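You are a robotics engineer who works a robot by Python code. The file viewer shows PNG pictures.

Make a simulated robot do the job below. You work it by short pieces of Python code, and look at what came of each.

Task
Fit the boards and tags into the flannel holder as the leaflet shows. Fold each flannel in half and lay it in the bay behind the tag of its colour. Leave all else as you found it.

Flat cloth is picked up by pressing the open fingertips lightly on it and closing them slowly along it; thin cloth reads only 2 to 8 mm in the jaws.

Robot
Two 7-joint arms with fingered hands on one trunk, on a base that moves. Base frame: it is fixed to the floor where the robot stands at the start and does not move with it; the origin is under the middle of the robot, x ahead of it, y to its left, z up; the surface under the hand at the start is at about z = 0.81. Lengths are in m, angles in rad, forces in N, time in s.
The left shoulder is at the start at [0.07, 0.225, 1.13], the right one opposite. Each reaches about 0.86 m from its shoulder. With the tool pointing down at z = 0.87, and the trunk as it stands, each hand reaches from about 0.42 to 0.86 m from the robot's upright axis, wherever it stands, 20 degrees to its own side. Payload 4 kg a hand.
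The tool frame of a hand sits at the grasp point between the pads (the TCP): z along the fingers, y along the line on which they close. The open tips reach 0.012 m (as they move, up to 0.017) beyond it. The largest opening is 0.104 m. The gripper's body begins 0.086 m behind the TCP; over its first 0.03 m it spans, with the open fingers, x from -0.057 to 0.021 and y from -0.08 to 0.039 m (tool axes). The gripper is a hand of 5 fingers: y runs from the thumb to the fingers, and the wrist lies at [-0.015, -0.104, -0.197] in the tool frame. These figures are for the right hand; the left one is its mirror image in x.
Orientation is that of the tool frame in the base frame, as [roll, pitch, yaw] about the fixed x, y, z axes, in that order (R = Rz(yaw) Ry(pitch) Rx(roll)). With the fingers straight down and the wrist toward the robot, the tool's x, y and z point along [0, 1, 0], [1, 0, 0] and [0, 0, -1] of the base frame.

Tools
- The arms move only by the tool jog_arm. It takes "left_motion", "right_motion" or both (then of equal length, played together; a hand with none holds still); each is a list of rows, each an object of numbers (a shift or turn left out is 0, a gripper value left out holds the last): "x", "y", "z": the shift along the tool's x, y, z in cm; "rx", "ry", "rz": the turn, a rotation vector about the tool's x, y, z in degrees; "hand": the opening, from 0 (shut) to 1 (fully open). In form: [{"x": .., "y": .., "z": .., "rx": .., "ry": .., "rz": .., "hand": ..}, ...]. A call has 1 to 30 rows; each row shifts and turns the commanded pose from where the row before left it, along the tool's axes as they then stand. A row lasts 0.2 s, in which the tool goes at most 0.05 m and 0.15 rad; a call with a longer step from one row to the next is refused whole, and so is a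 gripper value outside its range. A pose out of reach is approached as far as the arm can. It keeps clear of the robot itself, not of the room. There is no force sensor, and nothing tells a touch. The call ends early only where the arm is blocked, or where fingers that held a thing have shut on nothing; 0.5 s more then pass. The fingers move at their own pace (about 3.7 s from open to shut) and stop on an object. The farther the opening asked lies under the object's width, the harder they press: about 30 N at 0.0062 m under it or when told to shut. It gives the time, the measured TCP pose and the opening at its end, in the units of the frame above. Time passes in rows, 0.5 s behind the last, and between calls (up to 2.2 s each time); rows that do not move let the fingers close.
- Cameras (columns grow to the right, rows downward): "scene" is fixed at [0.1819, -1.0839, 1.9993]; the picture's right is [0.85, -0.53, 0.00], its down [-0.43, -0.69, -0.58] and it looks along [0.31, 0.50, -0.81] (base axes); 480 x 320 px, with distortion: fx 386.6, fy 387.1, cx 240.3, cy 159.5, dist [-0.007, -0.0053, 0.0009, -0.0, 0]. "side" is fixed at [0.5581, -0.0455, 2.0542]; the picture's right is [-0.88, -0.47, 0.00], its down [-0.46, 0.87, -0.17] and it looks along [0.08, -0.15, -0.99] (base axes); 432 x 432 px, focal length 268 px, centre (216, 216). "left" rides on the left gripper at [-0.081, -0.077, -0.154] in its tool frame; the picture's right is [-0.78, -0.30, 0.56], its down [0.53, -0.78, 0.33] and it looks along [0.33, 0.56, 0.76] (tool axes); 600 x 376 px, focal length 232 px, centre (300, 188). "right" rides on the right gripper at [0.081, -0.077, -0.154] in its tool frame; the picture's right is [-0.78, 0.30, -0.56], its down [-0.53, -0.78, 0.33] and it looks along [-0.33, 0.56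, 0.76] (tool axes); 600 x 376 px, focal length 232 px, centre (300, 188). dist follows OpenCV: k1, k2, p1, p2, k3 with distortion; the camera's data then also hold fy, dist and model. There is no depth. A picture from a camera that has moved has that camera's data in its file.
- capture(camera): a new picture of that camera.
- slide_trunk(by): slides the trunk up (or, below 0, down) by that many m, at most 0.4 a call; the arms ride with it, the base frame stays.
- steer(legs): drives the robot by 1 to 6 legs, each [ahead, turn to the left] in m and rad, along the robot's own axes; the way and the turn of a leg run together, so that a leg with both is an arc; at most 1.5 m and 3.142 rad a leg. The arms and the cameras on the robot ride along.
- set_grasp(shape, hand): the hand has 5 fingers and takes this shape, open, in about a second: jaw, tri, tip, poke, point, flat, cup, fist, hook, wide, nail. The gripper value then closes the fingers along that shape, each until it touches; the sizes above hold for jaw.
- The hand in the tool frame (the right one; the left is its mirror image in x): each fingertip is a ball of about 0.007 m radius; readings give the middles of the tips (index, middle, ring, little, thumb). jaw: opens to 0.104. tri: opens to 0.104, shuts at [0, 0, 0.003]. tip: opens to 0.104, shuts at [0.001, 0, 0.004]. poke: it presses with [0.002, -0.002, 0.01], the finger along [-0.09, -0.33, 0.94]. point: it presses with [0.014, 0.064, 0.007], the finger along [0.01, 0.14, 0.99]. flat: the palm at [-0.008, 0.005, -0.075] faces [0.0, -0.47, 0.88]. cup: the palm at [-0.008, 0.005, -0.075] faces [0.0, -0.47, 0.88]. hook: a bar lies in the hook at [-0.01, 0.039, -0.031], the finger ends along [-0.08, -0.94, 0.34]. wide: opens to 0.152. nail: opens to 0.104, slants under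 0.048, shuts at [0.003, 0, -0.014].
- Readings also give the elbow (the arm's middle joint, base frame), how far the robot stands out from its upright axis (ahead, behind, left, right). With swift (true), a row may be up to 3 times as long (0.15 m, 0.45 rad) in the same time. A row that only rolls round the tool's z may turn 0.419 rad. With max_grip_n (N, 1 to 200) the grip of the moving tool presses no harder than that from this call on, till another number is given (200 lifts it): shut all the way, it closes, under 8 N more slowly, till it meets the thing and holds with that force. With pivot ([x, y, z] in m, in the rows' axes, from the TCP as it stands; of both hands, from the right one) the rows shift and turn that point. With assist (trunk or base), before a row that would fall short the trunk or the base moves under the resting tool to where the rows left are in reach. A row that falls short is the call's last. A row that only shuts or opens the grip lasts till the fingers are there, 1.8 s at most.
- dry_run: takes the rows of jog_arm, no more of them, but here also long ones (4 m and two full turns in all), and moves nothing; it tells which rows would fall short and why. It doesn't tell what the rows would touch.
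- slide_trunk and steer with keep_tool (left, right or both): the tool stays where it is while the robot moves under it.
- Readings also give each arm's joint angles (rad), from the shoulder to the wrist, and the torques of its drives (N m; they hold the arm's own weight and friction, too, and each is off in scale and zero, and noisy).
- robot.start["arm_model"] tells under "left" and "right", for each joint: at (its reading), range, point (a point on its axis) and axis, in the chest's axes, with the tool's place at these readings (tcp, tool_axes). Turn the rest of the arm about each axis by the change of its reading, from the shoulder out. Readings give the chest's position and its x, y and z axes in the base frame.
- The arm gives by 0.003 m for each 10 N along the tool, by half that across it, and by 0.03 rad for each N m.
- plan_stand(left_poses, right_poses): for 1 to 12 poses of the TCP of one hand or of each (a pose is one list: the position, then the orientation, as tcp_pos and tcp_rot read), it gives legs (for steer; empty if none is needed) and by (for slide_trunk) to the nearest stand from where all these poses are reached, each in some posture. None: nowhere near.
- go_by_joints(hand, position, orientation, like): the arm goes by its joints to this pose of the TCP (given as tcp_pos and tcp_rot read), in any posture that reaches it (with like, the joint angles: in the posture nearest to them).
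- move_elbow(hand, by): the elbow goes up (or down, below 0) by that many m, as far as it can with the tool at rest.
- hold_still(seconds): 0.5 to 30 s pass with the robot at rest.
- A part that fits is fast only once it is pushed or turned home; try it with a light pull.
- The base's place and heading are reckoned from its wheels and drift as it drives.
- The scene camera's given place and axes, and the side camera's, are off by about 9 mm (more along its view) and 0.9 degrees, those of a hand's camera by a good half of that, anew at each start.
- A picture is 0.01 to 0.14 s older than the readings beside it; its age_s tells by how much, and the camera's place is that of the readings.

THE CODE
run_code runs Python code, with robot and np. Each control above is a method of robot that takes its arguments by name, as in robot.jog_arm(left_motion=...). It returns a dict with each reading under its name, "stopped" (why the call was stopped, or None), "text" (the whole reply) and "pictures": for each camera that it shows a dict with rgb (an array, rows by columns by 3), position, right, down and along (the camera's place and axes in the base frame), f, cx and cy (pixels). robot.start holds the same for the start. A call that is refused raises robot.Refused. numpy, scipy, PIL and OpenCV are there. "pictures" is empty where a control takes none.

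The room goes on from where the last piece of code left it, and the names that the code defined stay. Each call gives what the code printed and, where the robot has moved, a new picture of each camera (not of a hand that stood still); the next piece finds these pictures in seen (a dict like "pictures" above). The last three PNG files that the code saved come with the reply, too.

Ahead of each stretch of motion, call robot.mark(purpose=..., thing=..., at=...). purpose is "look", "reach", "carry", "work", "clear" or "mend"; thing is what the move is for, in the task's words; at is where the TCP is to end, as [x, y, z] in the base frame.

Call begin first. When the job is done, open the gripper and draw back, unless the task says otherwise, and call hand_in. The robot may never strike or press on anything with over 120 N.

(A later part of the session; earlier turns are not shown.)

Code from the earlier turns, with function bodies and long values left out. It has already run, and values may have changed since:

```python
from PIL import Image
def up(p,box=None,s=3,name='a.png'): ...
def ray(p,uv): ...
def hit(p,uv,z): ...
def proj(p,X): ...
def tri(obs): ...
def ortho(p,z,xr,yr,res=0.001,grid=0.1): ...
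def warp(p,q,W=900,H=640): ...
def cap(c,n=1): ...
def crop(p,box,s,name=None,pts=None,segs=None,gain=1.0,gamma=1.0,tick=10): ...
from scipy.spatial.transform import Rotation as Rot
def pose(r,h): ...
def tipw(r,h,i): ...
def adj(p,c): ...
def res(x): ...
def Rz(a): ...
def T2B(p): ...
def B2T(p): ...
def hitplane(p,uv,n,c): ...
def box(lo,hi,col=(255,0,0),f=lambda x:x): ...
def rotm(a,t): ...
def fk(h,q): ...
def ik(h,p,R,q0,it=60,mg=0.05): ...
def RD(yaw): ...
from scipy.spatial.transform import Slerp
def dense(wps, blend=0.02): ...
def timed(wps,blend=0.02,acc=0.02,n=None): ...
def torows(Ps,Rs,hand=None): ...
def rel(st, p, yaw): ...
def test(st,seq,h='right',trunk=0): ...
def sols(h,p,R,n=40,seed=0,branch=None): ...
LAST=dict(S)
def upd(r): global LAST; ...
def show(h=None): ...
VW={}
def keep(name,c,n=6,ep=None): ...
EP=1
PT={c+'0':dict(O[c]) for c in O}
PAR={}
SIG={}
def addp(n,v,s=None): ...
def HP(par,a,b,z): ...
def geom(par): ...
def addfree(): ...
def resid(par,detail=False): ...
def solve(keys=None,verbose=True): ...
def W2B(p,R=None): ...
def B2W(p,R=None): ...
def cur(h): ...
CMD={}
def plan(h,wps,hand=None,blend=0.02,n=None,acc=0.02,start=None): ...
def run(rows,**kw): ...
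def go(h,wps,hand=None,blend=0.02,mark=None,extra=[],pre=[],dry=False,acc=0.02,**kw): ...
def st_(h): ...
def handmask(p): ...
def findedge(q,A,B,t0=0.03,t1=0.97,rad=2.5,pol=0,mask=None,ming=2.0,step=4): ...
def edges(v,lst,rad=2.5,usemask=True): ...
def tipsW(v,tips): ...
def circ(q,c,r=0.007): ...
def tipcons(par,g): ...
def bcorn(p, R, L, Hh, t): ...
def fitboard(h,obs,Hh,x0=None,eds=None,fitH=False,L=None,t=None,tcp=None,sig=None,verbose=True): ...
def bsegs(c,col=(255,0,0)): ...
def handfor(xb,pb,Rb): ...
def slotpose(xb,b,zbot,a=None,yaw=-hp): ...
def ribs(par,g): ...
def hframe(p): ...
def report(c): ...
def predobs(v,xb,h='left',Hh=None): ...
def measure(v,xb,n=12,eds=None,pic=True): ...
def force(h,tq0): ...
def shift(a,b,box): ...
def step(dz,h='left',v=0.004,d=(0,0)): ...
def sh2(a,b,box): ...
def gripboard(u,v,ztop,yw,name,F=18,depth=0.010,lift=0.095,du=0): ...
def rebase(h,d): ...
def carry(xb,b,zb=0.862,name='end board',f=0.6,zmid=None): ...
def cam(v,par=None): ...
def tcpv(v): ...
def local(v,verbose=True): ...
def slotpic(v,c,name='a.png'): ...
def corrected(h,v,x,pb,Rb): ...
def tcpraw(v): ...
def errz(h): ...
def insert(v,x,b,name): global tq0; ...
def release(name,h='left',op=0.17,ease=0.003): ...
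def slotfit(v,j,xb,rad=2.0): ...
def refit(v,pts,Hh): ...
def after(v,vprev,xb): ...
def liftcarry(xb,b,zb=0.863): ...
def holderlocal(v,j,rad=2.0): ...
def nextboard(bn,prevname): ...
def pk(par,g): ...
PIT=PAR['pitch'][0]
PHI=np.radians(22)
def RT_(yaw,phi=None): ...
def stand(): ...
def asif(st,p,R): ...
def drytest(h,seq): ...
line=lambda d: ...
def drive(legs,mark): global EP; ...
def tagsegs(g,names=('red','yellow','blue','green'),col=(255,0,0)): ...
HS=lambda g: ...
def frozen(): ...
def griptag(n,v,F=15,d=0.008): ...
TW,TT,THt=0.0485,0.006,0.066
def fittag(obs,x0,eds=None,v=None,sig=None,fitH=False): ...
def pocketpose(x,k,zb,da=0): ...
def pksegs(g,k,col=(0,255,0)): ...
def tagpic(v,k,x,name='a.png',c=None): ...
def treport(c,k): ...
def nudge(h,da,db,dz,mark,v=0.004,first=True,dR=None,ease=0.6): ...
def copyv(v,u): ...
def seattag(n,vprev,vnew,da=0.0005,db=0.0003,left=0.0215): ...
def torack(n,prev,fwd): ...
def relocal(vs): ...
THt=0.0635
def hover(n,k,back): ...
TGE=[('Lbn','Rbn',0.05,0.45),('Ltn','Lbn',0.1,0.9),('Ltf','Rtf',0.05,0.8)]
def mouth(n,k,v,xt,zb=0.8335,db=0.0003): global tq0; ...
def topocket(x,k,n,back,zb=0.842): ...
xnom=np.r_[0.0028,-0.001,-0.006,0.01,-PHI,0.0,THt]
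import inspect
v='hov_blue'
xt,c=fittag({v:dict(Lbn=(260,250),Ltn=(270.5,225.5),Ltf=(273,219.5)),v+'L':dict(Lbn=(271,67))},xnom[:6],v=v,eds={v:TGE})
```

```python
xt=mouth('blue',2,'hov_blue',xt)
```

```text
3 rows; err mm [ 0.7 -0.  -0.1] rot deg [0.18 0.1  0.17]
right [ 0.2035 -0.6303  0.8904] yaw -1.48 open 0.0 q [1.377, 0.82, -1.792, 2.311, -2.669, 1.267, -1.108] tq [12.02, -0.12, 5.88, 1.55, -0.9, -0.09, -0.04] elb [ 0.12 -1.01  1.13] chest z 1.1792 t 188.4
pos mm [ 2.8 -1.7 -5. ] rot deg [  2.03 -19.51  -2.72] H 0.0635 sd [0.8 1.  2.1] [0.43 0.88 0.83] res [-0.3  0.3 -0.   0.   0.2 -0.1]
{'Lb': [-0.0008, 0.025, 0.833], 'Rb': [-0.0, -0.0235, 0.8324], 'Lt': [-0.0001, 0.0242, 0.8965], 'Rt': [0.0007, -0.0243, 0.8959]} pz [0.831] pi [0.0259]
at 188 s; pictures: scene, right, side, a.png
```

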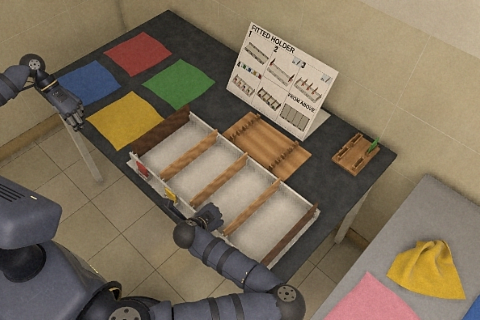

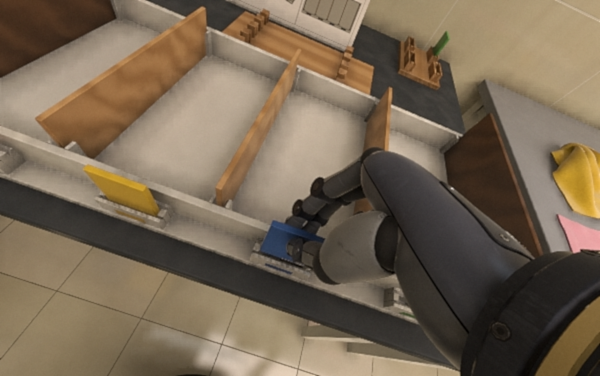

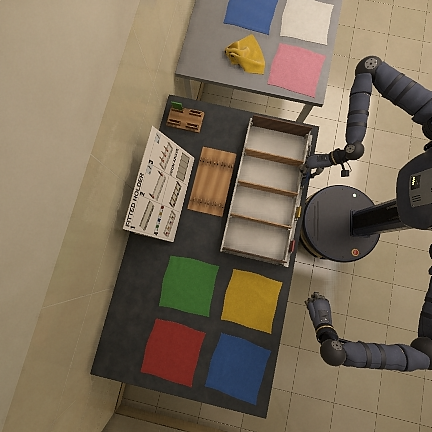

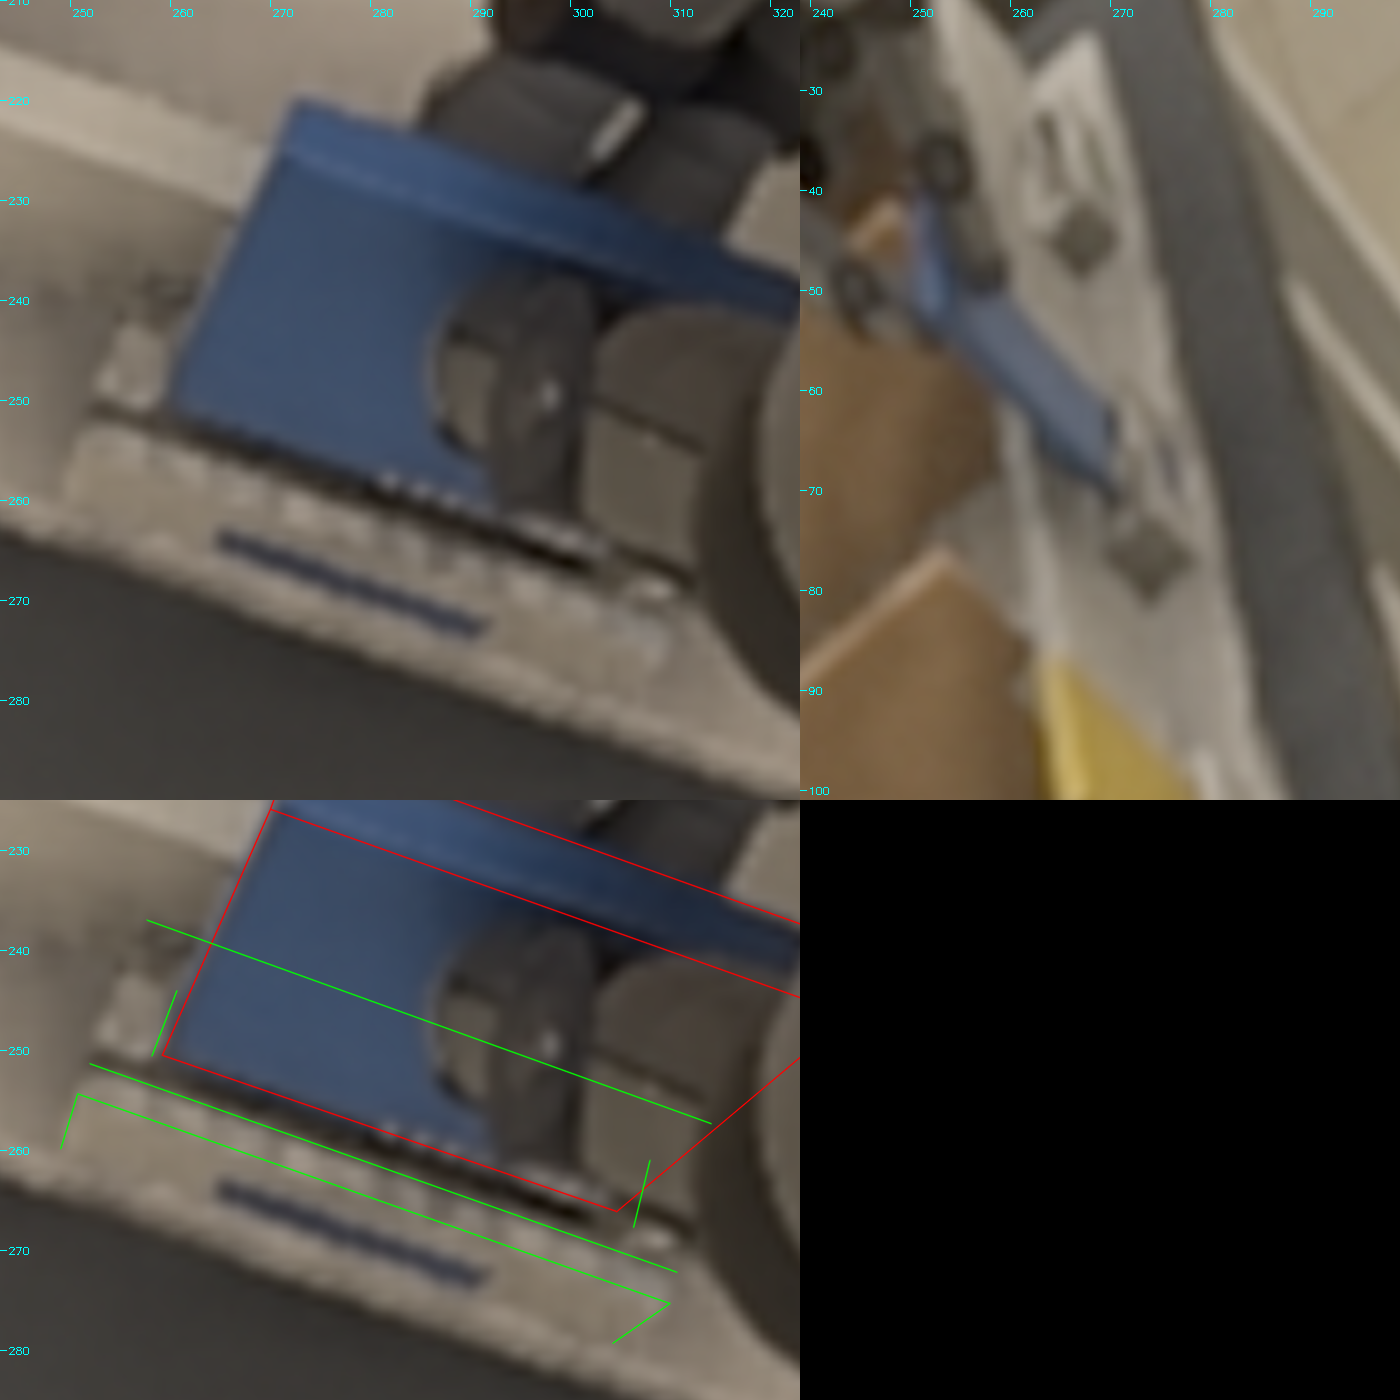

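```python
ok=seattag('blue','mouth_blue','in_blue',da=0.0002,db=-0.0002,left=0.021)
print(ok,cur('right')[0])
w='in_blue' if ok else 'in_bluea'
Image.fromarray(np.hstack([crop(cam('mouth_blue'),(243,210,323,290),8,gamma=0.8),crop(cam(w),(243,210,323,290),8,gamma=0.8)])).save('a.png')
```

```text
3 rows; err mm [1.1 1.1 2.7] rot deg [ 0.24 -0.11  0.27]
right [ 0.2041 -0.6294  0.8852] yaw -1.39 open 0.0009 q [1.363, 0.819, -1.798, 2.3, -2.69, 1.257, -1.105] tq [9.9, 0.54, 3.68, 0.83, -0.18, 0.48, -0.19] elb [ 0.12 -1.01  1.12] chest z 1.1793 t 189.5
in-hand shift (array([ 0.09, -0.24]), 0.988) give 2.8000000000000247 [0.4 1.6 5.4]
CAUGHT
False [ 0.2041 -0.6294  0.8852]
at 189 s; pictures: scene, right, side, a.png
```

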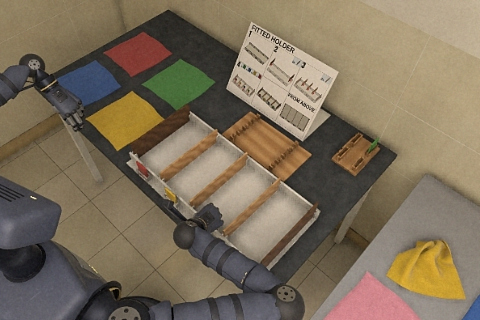

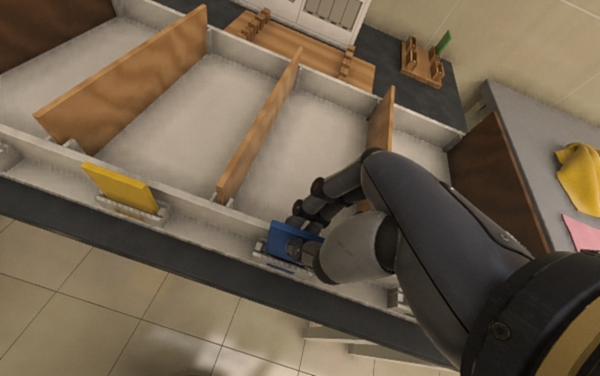

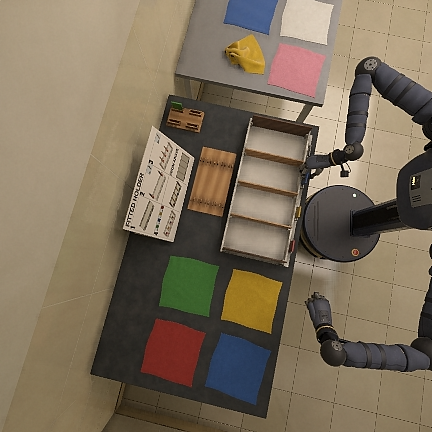

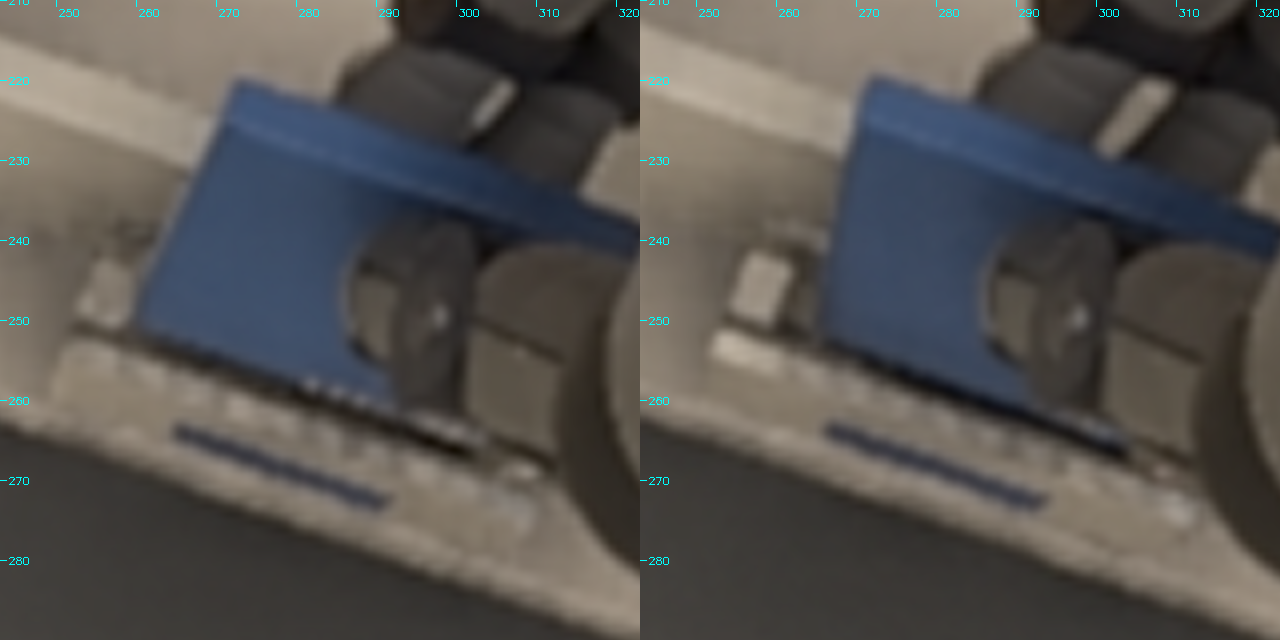

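```python
w='caught_blue';keep(w,'right',16);keep(w+'L','left',12);copyv(w,'hov_blue');copyv(w+'L','hov_blueL')
print(TGE)
g=geom(PAR)
z=proj(cam(w+'L'),g['k2Lo'])
Image.fromarray(np.hstack([crop(cam(w),(243,210,323,290),12,gamma=0.7,segs=pksegs(g,2)),crop(cam(w+'L'),(int(z[0])-35,int(z[1])-50,int(z[0])+25,int(z[1])+30),12,gamma=0.6)])).save('a.png')
crop(cam(w),(243,210,323,290),14,'b.png',gamma=0.7)
```

```text
[('Lbn', 'Rbn', 0.05, 0.45), ('Ltn', 'Lbn', 0.1, 0.9), ('Ltf', 'Rtf', 0.05, 0.8)]
(obs, x0, eds=None, v=None, sig=None, fitH=False)
at 189 s; pictures: a.png, b.png
```

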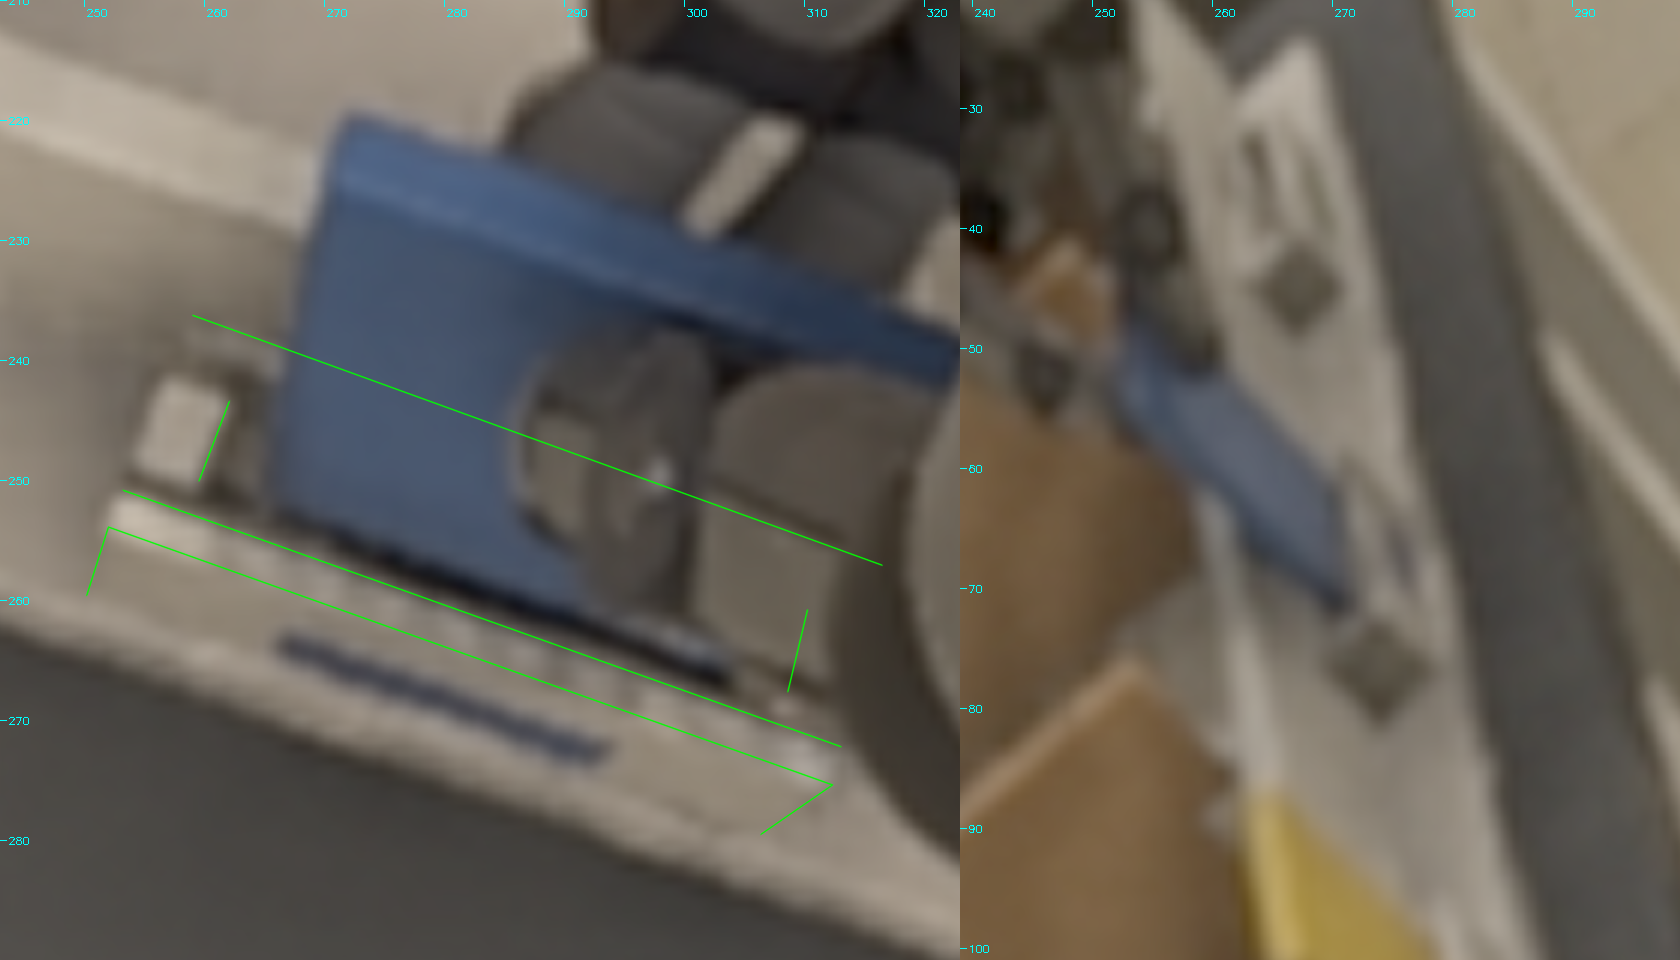

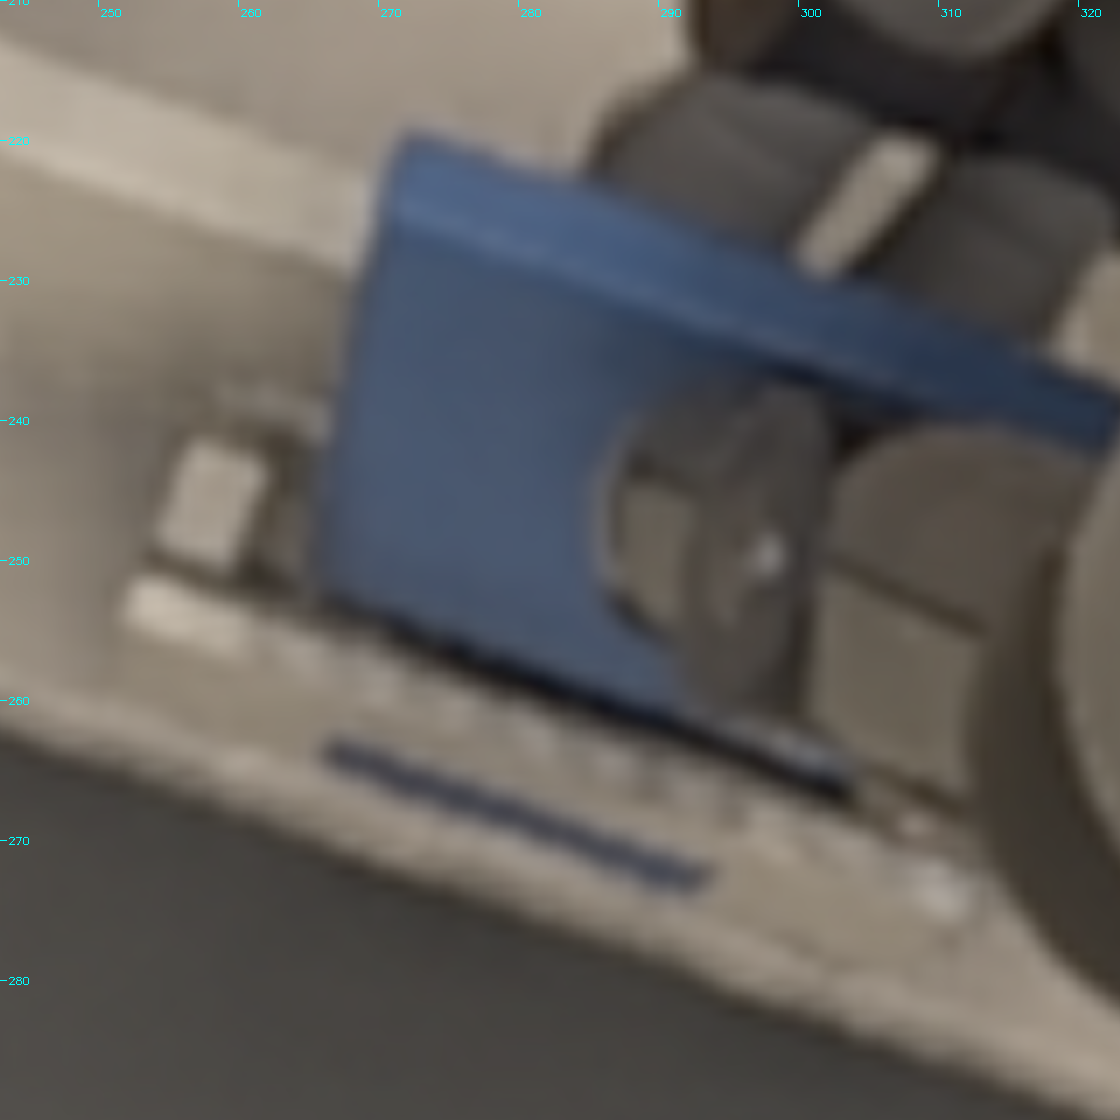

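```python
print(TW,THt,TT,{k:PAR[k] for k in ('pa','pz','pi') if k in PAR},[k for k in PAR if k[0]=='p' and len(k)<4])
print({k:np.round(v,4) for k,v in g.items() if k.startswith('k2')})
x0=xt[:6].copy()
x2,c=fittag({w:dict(Ltn=(270.3,225),Ltf=(272,219))},x0,v=w,sig=[0.002,0.0015,0.002,0.1,0.2,0.1])
treport(c,2)
for dr in (-0.1,0.1):
    x0=xt[:6].copy();x0[4]+=dr
    x2,c=fittag({w:dict(Ltn=(270.3,225),Ltf=(272,219),Lbn=(265.2,252.5))},x0,v=w,sig=[0.002,0.0015,0.002,0.1,0.2,0.1]);treport(c,2)
x2,c=fittag({},x2[:6],v=w,eds={w:[('Lbn','Rbn',0.15,0.45),('Ltn','Lbn',0.1,0.9),('Ltf','Rtf',0.05,0.8),('Ltn','Rtn',0.05,0.8)]},sig=[0.002,0.0015,0.002,0.1,0.2,0.1]);treport(c,2)
Image.fromarray(np.hstack([crop(cam(w),(243,210,323,290),12,gamma=0.7,segs=pksegs(g,2)+bsegs(c)),crop(cam(w+'L'),(int(z[0])-35,int(z[1])-50,int(z[0])+25,int(z[1])+30),12,gamma=0.6,segs=pksegs(g,2)+bsegs(c))])).save('a.png')
ks=[k for k in VW if 'yellow' in k or 'red' in k];print(ks)
Image.fromarray(np.hstack([crop(cam(k),(243,210,323,290),7,gamma=0.7) for k in ('mouth_yellow','in_yellowa','mouth_blue') if k in VW])).save('b.png')
```

```text
0.0485 0.0635 0.006 {'pa': array([-0.2986]), 'pz': array([0.831]), 'pi': array([0.0259])} ['pa', 'po', 'pt', 'pl', 'pz', 'pi', 'pw', 'pe', 'pz2']
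{'k2Lo': array([ 0.1914, -0.598 ,  0.831 ]), 'k2Li': array([ 0.1946, -0.598 ,  0.831 ]), 'k2Lc': array([ 0.193, -0.598,  0.831]), 'k2Lob': array([ 0.1914, -0.598 ,  0.8101]), 'k2LO': array([ 0.2103, -0.5978,  0.831 ]), 'k2LI': array([ 0.2072, -0.5978,  0.831 ]), 'k2Lfi': array([ 0.1974, -0.6034,  0.8311]), 'k2Lfo': array([ 0.1973, -0.5981,  0.8311]), 'k2Lbi': array([ 0.2045, -0.6033,  0.8311]), 'k2Lbo': array([ 0.2044, -0.598 ,  0.8311]), 'k2Ro': array([ 0.1921, -0.6608,  0.831 ]), 'k2Ri': array([ 0.1953, -0.6607,  0.831 ]), 'k2Rc': array([ 0.1937, -0.6607,  0.831 ]), 'k2Rob': array([ 0.1921, -0.6608,  0.8101]), 'k2RO': array([ 0.2111, -0.6606,  0.831 ]), 'k2RI': array([ 0.2079, -0.6606,  0.831 ]), 'k2Rfi': array([ 0.1979, -0.6552,  0.8311]), 'k2Rfo': array([ 0.198 , -0.6606,  0.8311]), 'k2Rbi': array([ 0.2051, -0.6551,  0.8311]), 'k2Rbo': array([ 0.2051, -0.6605,  0.8311])}
pos mm [ 3.  -0.1 -4.7] rot deg [  3.34 -22.05  -4.02] H 0.0635 sd [0.8 1.4 1.8] [5.7  9.   4.07] res [-0.2  0.4  0.3 -0.4]
{'Lb': [-0.0002, 0.0234, 0.8267], 'Rb': [0.0019, -0.0251, 0.8282], 'Lt': [0.0015, 0.0254, 0.8901], 'Rt': [0.0035, -0.023, 0.8916]} pz [0.831] pi [0.0259]
pos mm [ 3.1  0.1 -4.9] rot deg [  2.84 -25.29  -3.27] H 0.0635 sd [0.8 1.2 1.8] [1.01 0.89 3.3 ] res [-0.3  0.4  0.4 -0.3 -0.   0. ]
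{'Lb': [0.0007, 0.0198, 0.8257], 'Rb': [0.0021, -0.0285, 0.8299], 'Lt': [0.002, 0.0254, 0.8889], 'Rt': [0.0034, -0.0229, 0.8932]} pz [0.831] pi [0.0259]
pos mm [ 3.1  0.1 -4.9] rot deg [  2.85 -25.24  -3.33] H 0.0635 sd [0.8 1.2 1.8] [1.01 0.89 3.31] res [-0.3  0.4  0.4 -0.3 -0.  -0. ]
{'Lb': [0.0007, 0.0198, 0.8257], 'Rb': [0.0022, -0.0285, 0.8299], 'Lt': [0.002, 0.0254, 0.8889], 'Rt': [0.0034, -0.0229, 0.8931]} pz [0.831] pi [0.0259]
pos mm [ 2.9 -0.7 -3.6] rot deg [  4.59 -25.29  -0.06] H 0.0635 sd [0.8 0.9 1.9] [0.41 0.84 0.81] res [-0.2  0.1  0.  -0.   0.3  0.8 -0.3 -0.5]
{'Lb': [-0.0015, 0.0202, 0.8245], 'Rb': [-0.0024, -0.0281, 0.8287], 'Lt': [0.0024, 0.0257, 0.8876], 'Rt': [0.0015, -0.0226, 0.8919]} pz [0.831] pi [0.0259]
['way_yellow', 'rack_yellow', 'hov_yellow', 'hov_yellowL', 'mouth_yellow', 'mouth_yellowL', 'in_yellowa', 'in_yellow']
at 189 s; pictures: a.png, b.png
```

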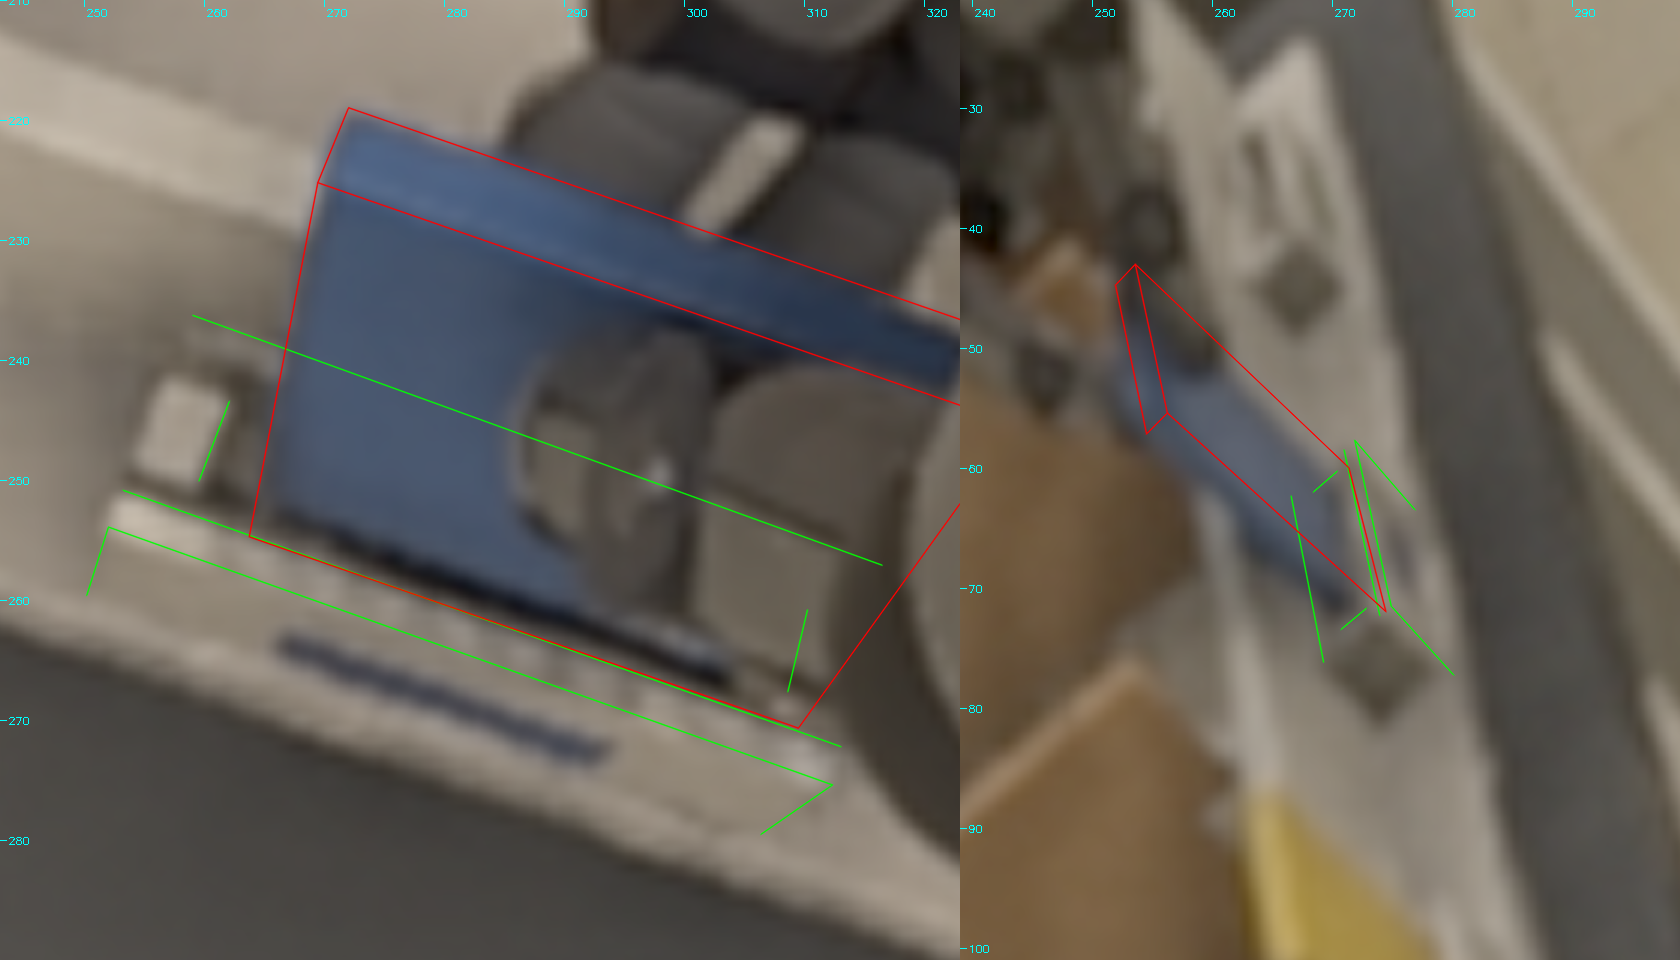

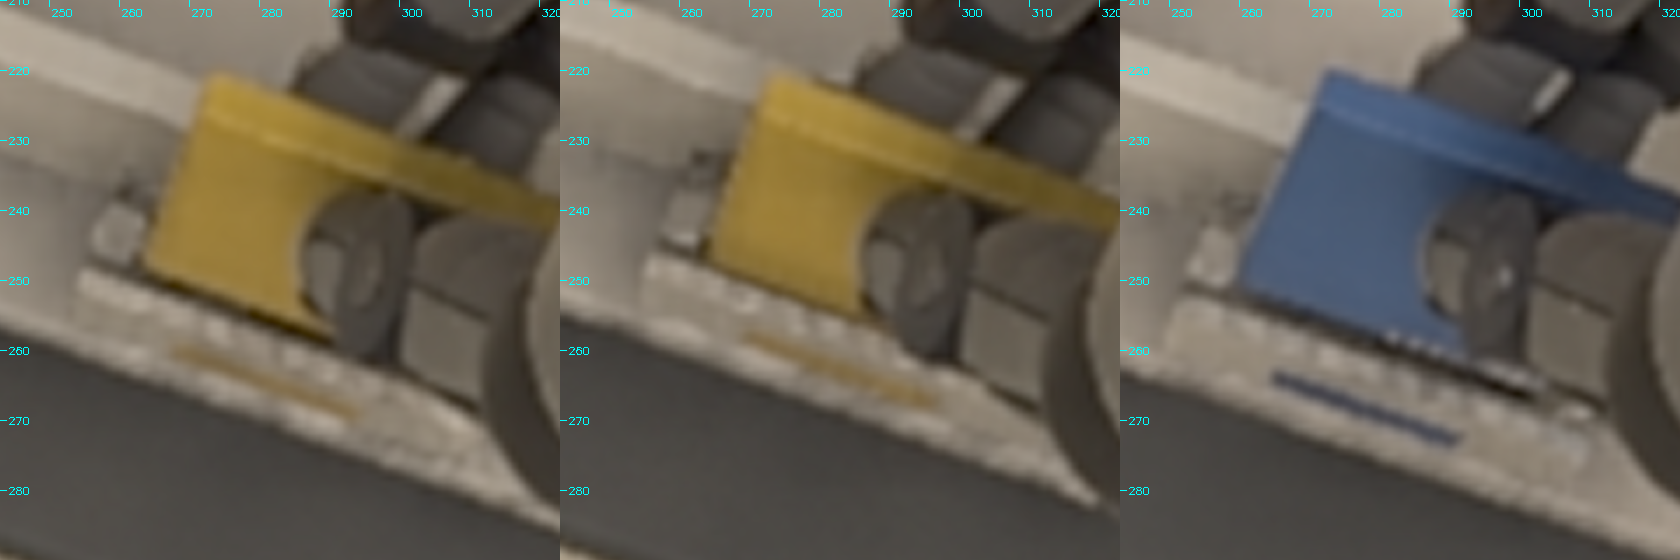

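```python
xb,c=fittag({w:dict(Ltn=(270.0,225),Ltf=(272,219),Lbn=(265.0,252.5))},np.r_[xt[:4],xt[4]-0.1,xt[5]],v=w,sig=[0.001,0.001,0.001,0.03,0.2,0.02]);treport(c,2)
p,R=corrected('right',w,xb,HP(PAR,PAR['pa'][0]-0.0004,(1.5-2)*PIT+0.0003,0.8335+xb[6]),RD(PAR['H'][2]))
p=p+[0.0004,0.0011,0.0028]
pc,Rc=B2W(*CMD['right']);print(p-pc,np.degrees(Rot.from_matrix(R@Rc.T).as_rotvec()))
go('right',[(pc+[0,0,0.006],Rc,0.005),(p,R,0.004)],blend=0.001,mark=('mend','blue tag'))
w2='mouth_blue2';keep(w2,'right',14);keep(w2+'L','left',10);copyv(w2,'hov_blue');copyv(w2+'L','hov_blueL')
tq0=LAST['right_joint torques']
x3,c=fittag({},xb[:6],v=w2,eds={w2:TGE});treport(c,2)
Image.fromarray(np.vstack([np.hstack([crop(cam(k),(243,210,323,290),9,gamma=0.7) for k in (w2,'mouth_yellow')]),np.hstack([crop(cam(w2),(243,210,323,290),9,gamma=0.7,segs=bsegs(c)+pksegs(g,2)),crop(cam(w2+'L'),(int(z[0])-45,int(z[1])-50,int(z[0])+35,int(z[1])+30),9,gamma=0.6)])])).save('a.png')
```

```text
pos mm [ 3.1 -0.2 -4.8] rot deg [  2.66 -25.22  -2.77] H 0.0635 sd [0.5 0.7 0.9] [0.8  0.82 1.07] res [-0.1  0.4  0.3 -0.3  0.1 -0.1]
{'Lb': [0.0008, 0.0199, 0.8256], 'Rb': [0.0017, -0.0284, 0.8298], 'Lt': [0.002, 0.0254, 0.8889], 'Rt': [0.0029, -0.0229, 0.8931]} pz [0.831] pi [0.0259]
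[-0.0023  0.0006  0.0087] [ 4.9618 -1.0582 -1.0613]
9 rows; err mm [ 1.1  0.2 -0.7] rot deg [-0.17  0.06 -0.07]
right [ 0.2017 -0.6297  0.8905] yaw -2.9 open 0.0 q [1.326, 0.86, -1.782, 2.334, -2.763, 1.225, -1.042] tq [11.27, 0.55, 6.0, 2.51, -0.97, -0.18, -0.01] elb [ 0.11 -1.02  1.12] chest z 1.1792 t 191.6
pos mm [ 2.7 -0.9 -4.2] rot deg [  2.62 -20.22  -0.01] H 0.0635 sd [0.7 0.9 1.8] [0.5  0.63 0.85] res [ 0.7 -0.7 -0.   0.  -0.2  0.2]
{'Lb': [-0.0, 0.0298, 0.8343], 'Rb': [-0.0025, -0.0185, 0.8304], 'Lt': [0.0005, 0.0246, 0.8976], 'Rt': [-0.002, -0.0236, 0.8937]} pz [0.831] pi [0.0259]
at 192 s; pictures: scene, right, side, a.png
```

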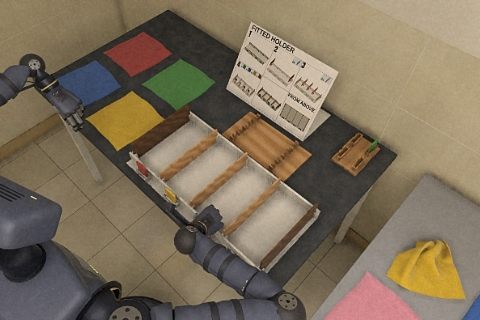

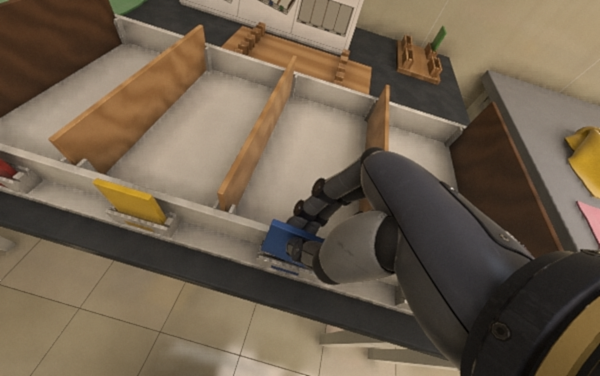

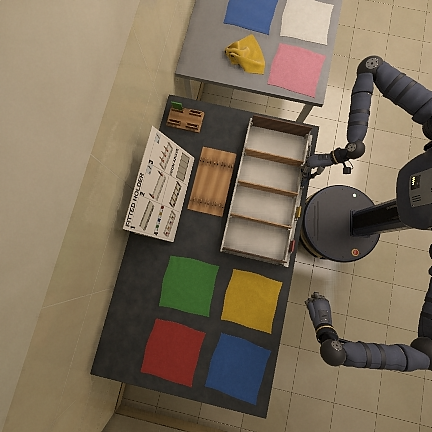

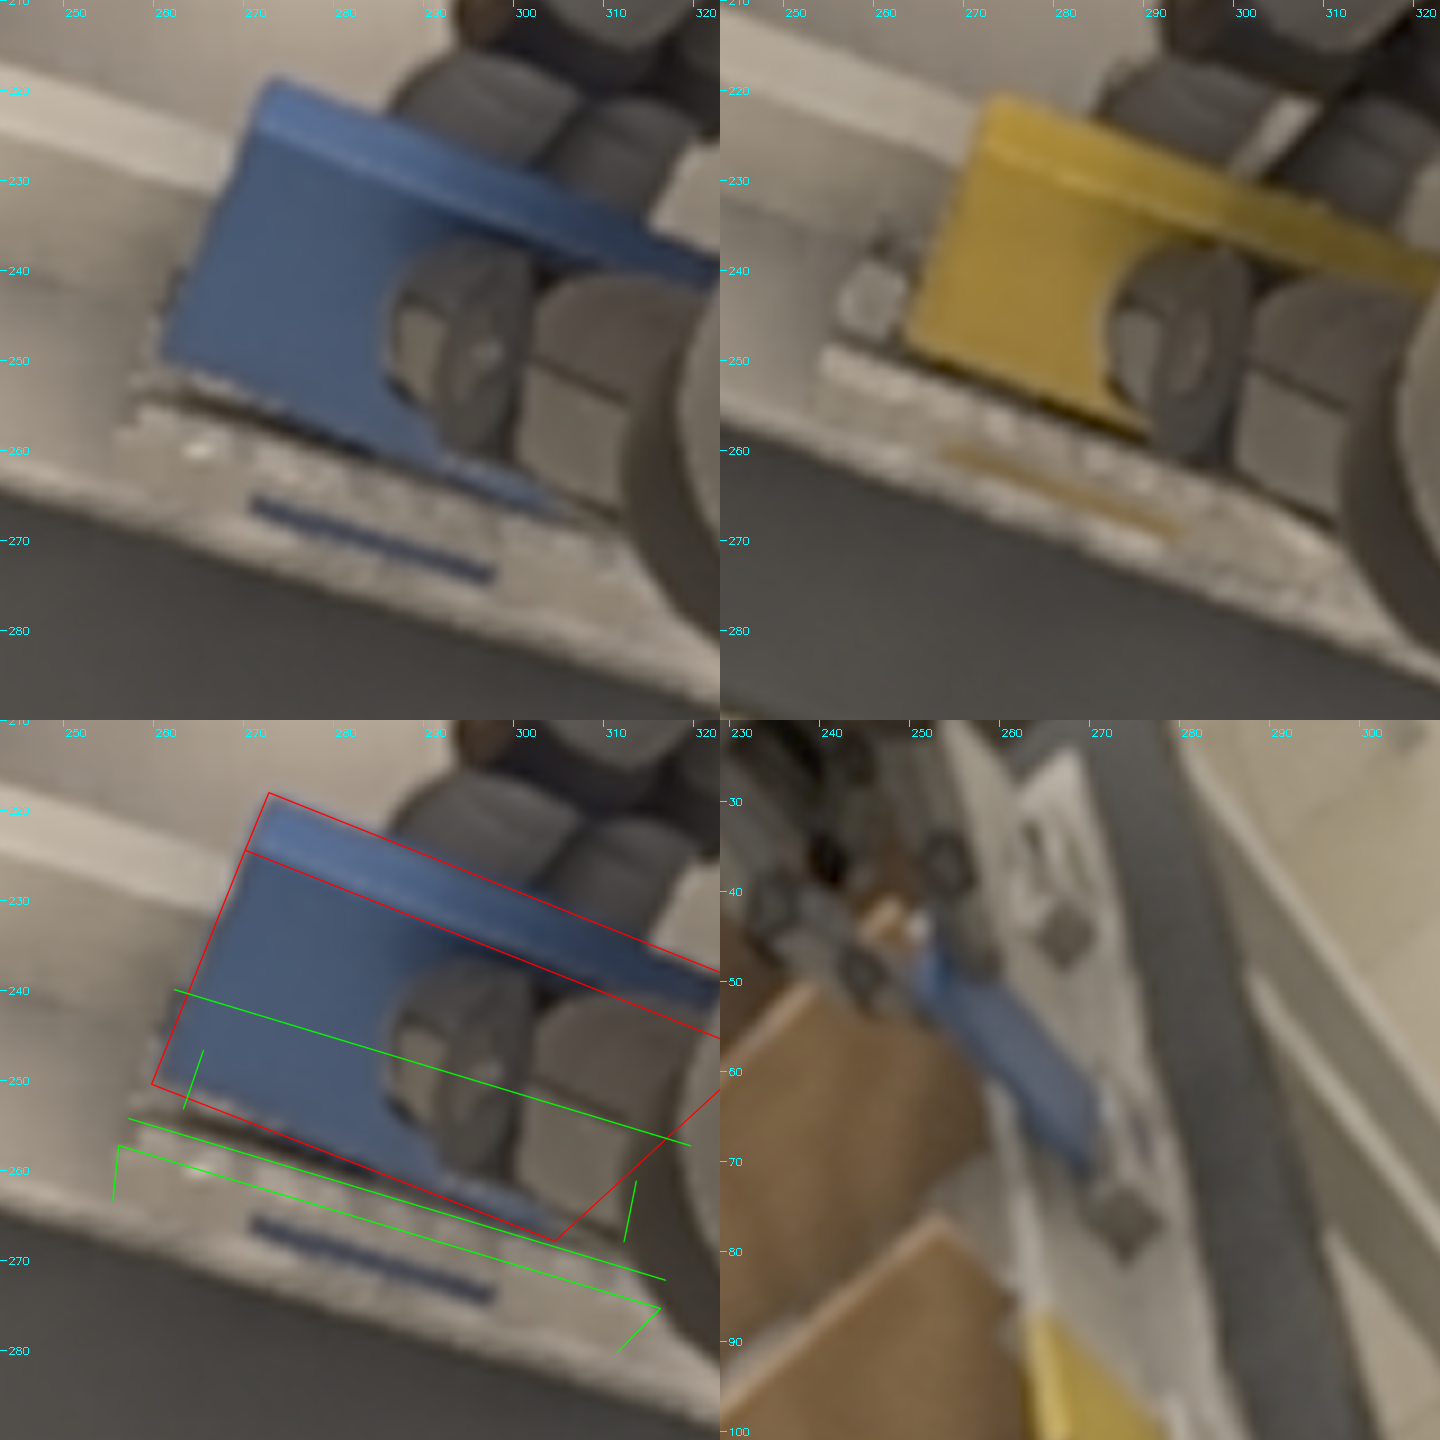

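```python
x3,c=fittag({w2:dict(Lbn=(260.3,250),Ltn=(270.5,224.5),Ltf=(273,218.3),Rbn=(305.5,268))},x3[:6],v=w2,eds={w2:TGE});treport(c,2)
p,R=corrected('right',w2,x3,HP(PAR,PAR['pa'][0]-0.0002,(1.5-2)*PIT+0.0006,0.8325+x3[6]),RD(PAR['H'][2]))
pc,Rc=B2W(*CMD['right']);print(p-pc,np.degrees(Rot.from_matrix(R@Rc.T).as_rotvec()))
go('right',[(p,R,0.004)],mark=('mend','blue tag'))
w3='mouth_blue3';keep(w3,'right',14);keep(w3+'L','left',10);copyv(w3,'hov_blue');copyv(w3+'L','hov_blueL')
tq0=LAST['right_joint torques']
x4,c=fittag({},x3[:6],v=w3,eds={w3:TGE});treport(c,2)
Image.fromarray(np.vstack([np.hstack([crop(cam(k),(243,210,323,290),9,gamma=0.7) for k in (w3,'mouth_yellow')]),np.hstack([crop(cam(w3),(243,210,323,290),9,gamma=0.7,segs=bsegs(c)+pksegs(g,2)),crop(cam('mouth_blue'),(243,210,323,290),9,gamma=0.7)])])).save('a.png')
```

```text
pos mm [ 2.7 -0.9 -4.3] rot deg [  2.57 -20.27   0.09] H 0.0635 sd [0.6 0.8 1.6] [0.47 0.52 0.65] res [-0.5  0.5 -0.3 -0.1 -0.1 -0.4 -1.  -0.1  1.3 -0.5  0.2  0.5 -0.1  0.2]
{'Lb': [-0.0, 0.0297, 0.8344], 'Rb': [-0.0026, -0.0186, 0.8305], 'Lt': [0.0005, 0.0246, 0.8976], 'Rt': [-0.0021, -0.0237, 0.8938]} pz [0.831] pi [0.0259]
[ 0.0007 -0.0002  0.0004] [-4.6051 -0.6502  3.0413]
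9 rows; err mm [ 1.1  0.9 -1.1] rot deg [0.01 0.21 0.15]
right [ 0.2024 -0.6292  0.8905] yaw 0.53 open 0.0004 q [1.365, 0.833, -1.796, 2.32, -2.709, 1.243, -1.129] tq [12.76, -0.13, 5.51, 1.57, -0.72, 0.0, -0.06] elb [ 0.11 -1.02  1.13] chest z 1.1792 t 193.6
pos mm [ 2.5 -0.6 -3.9] rot deg [  3.08 -19.87  -0.54] H 0.0635 sd [0.7 0.8 1.7] [0.39 0.62 0.8 ] res [-0.2  0.3 -0.   0.   0.1 -0.1]
{'Lb': [-0.0008, 0.0261, 0.8319], 'Rb': [-0.0, -0.0224, 0.8314], 'Lt': [-0.0002, 0.0254, 0.8954], 'Rt': [0.0006, -0.0231, 0.8949]} pz [0.831] pi [0.0259]
at 194 s; pictures: scene, right, side, a.png
```

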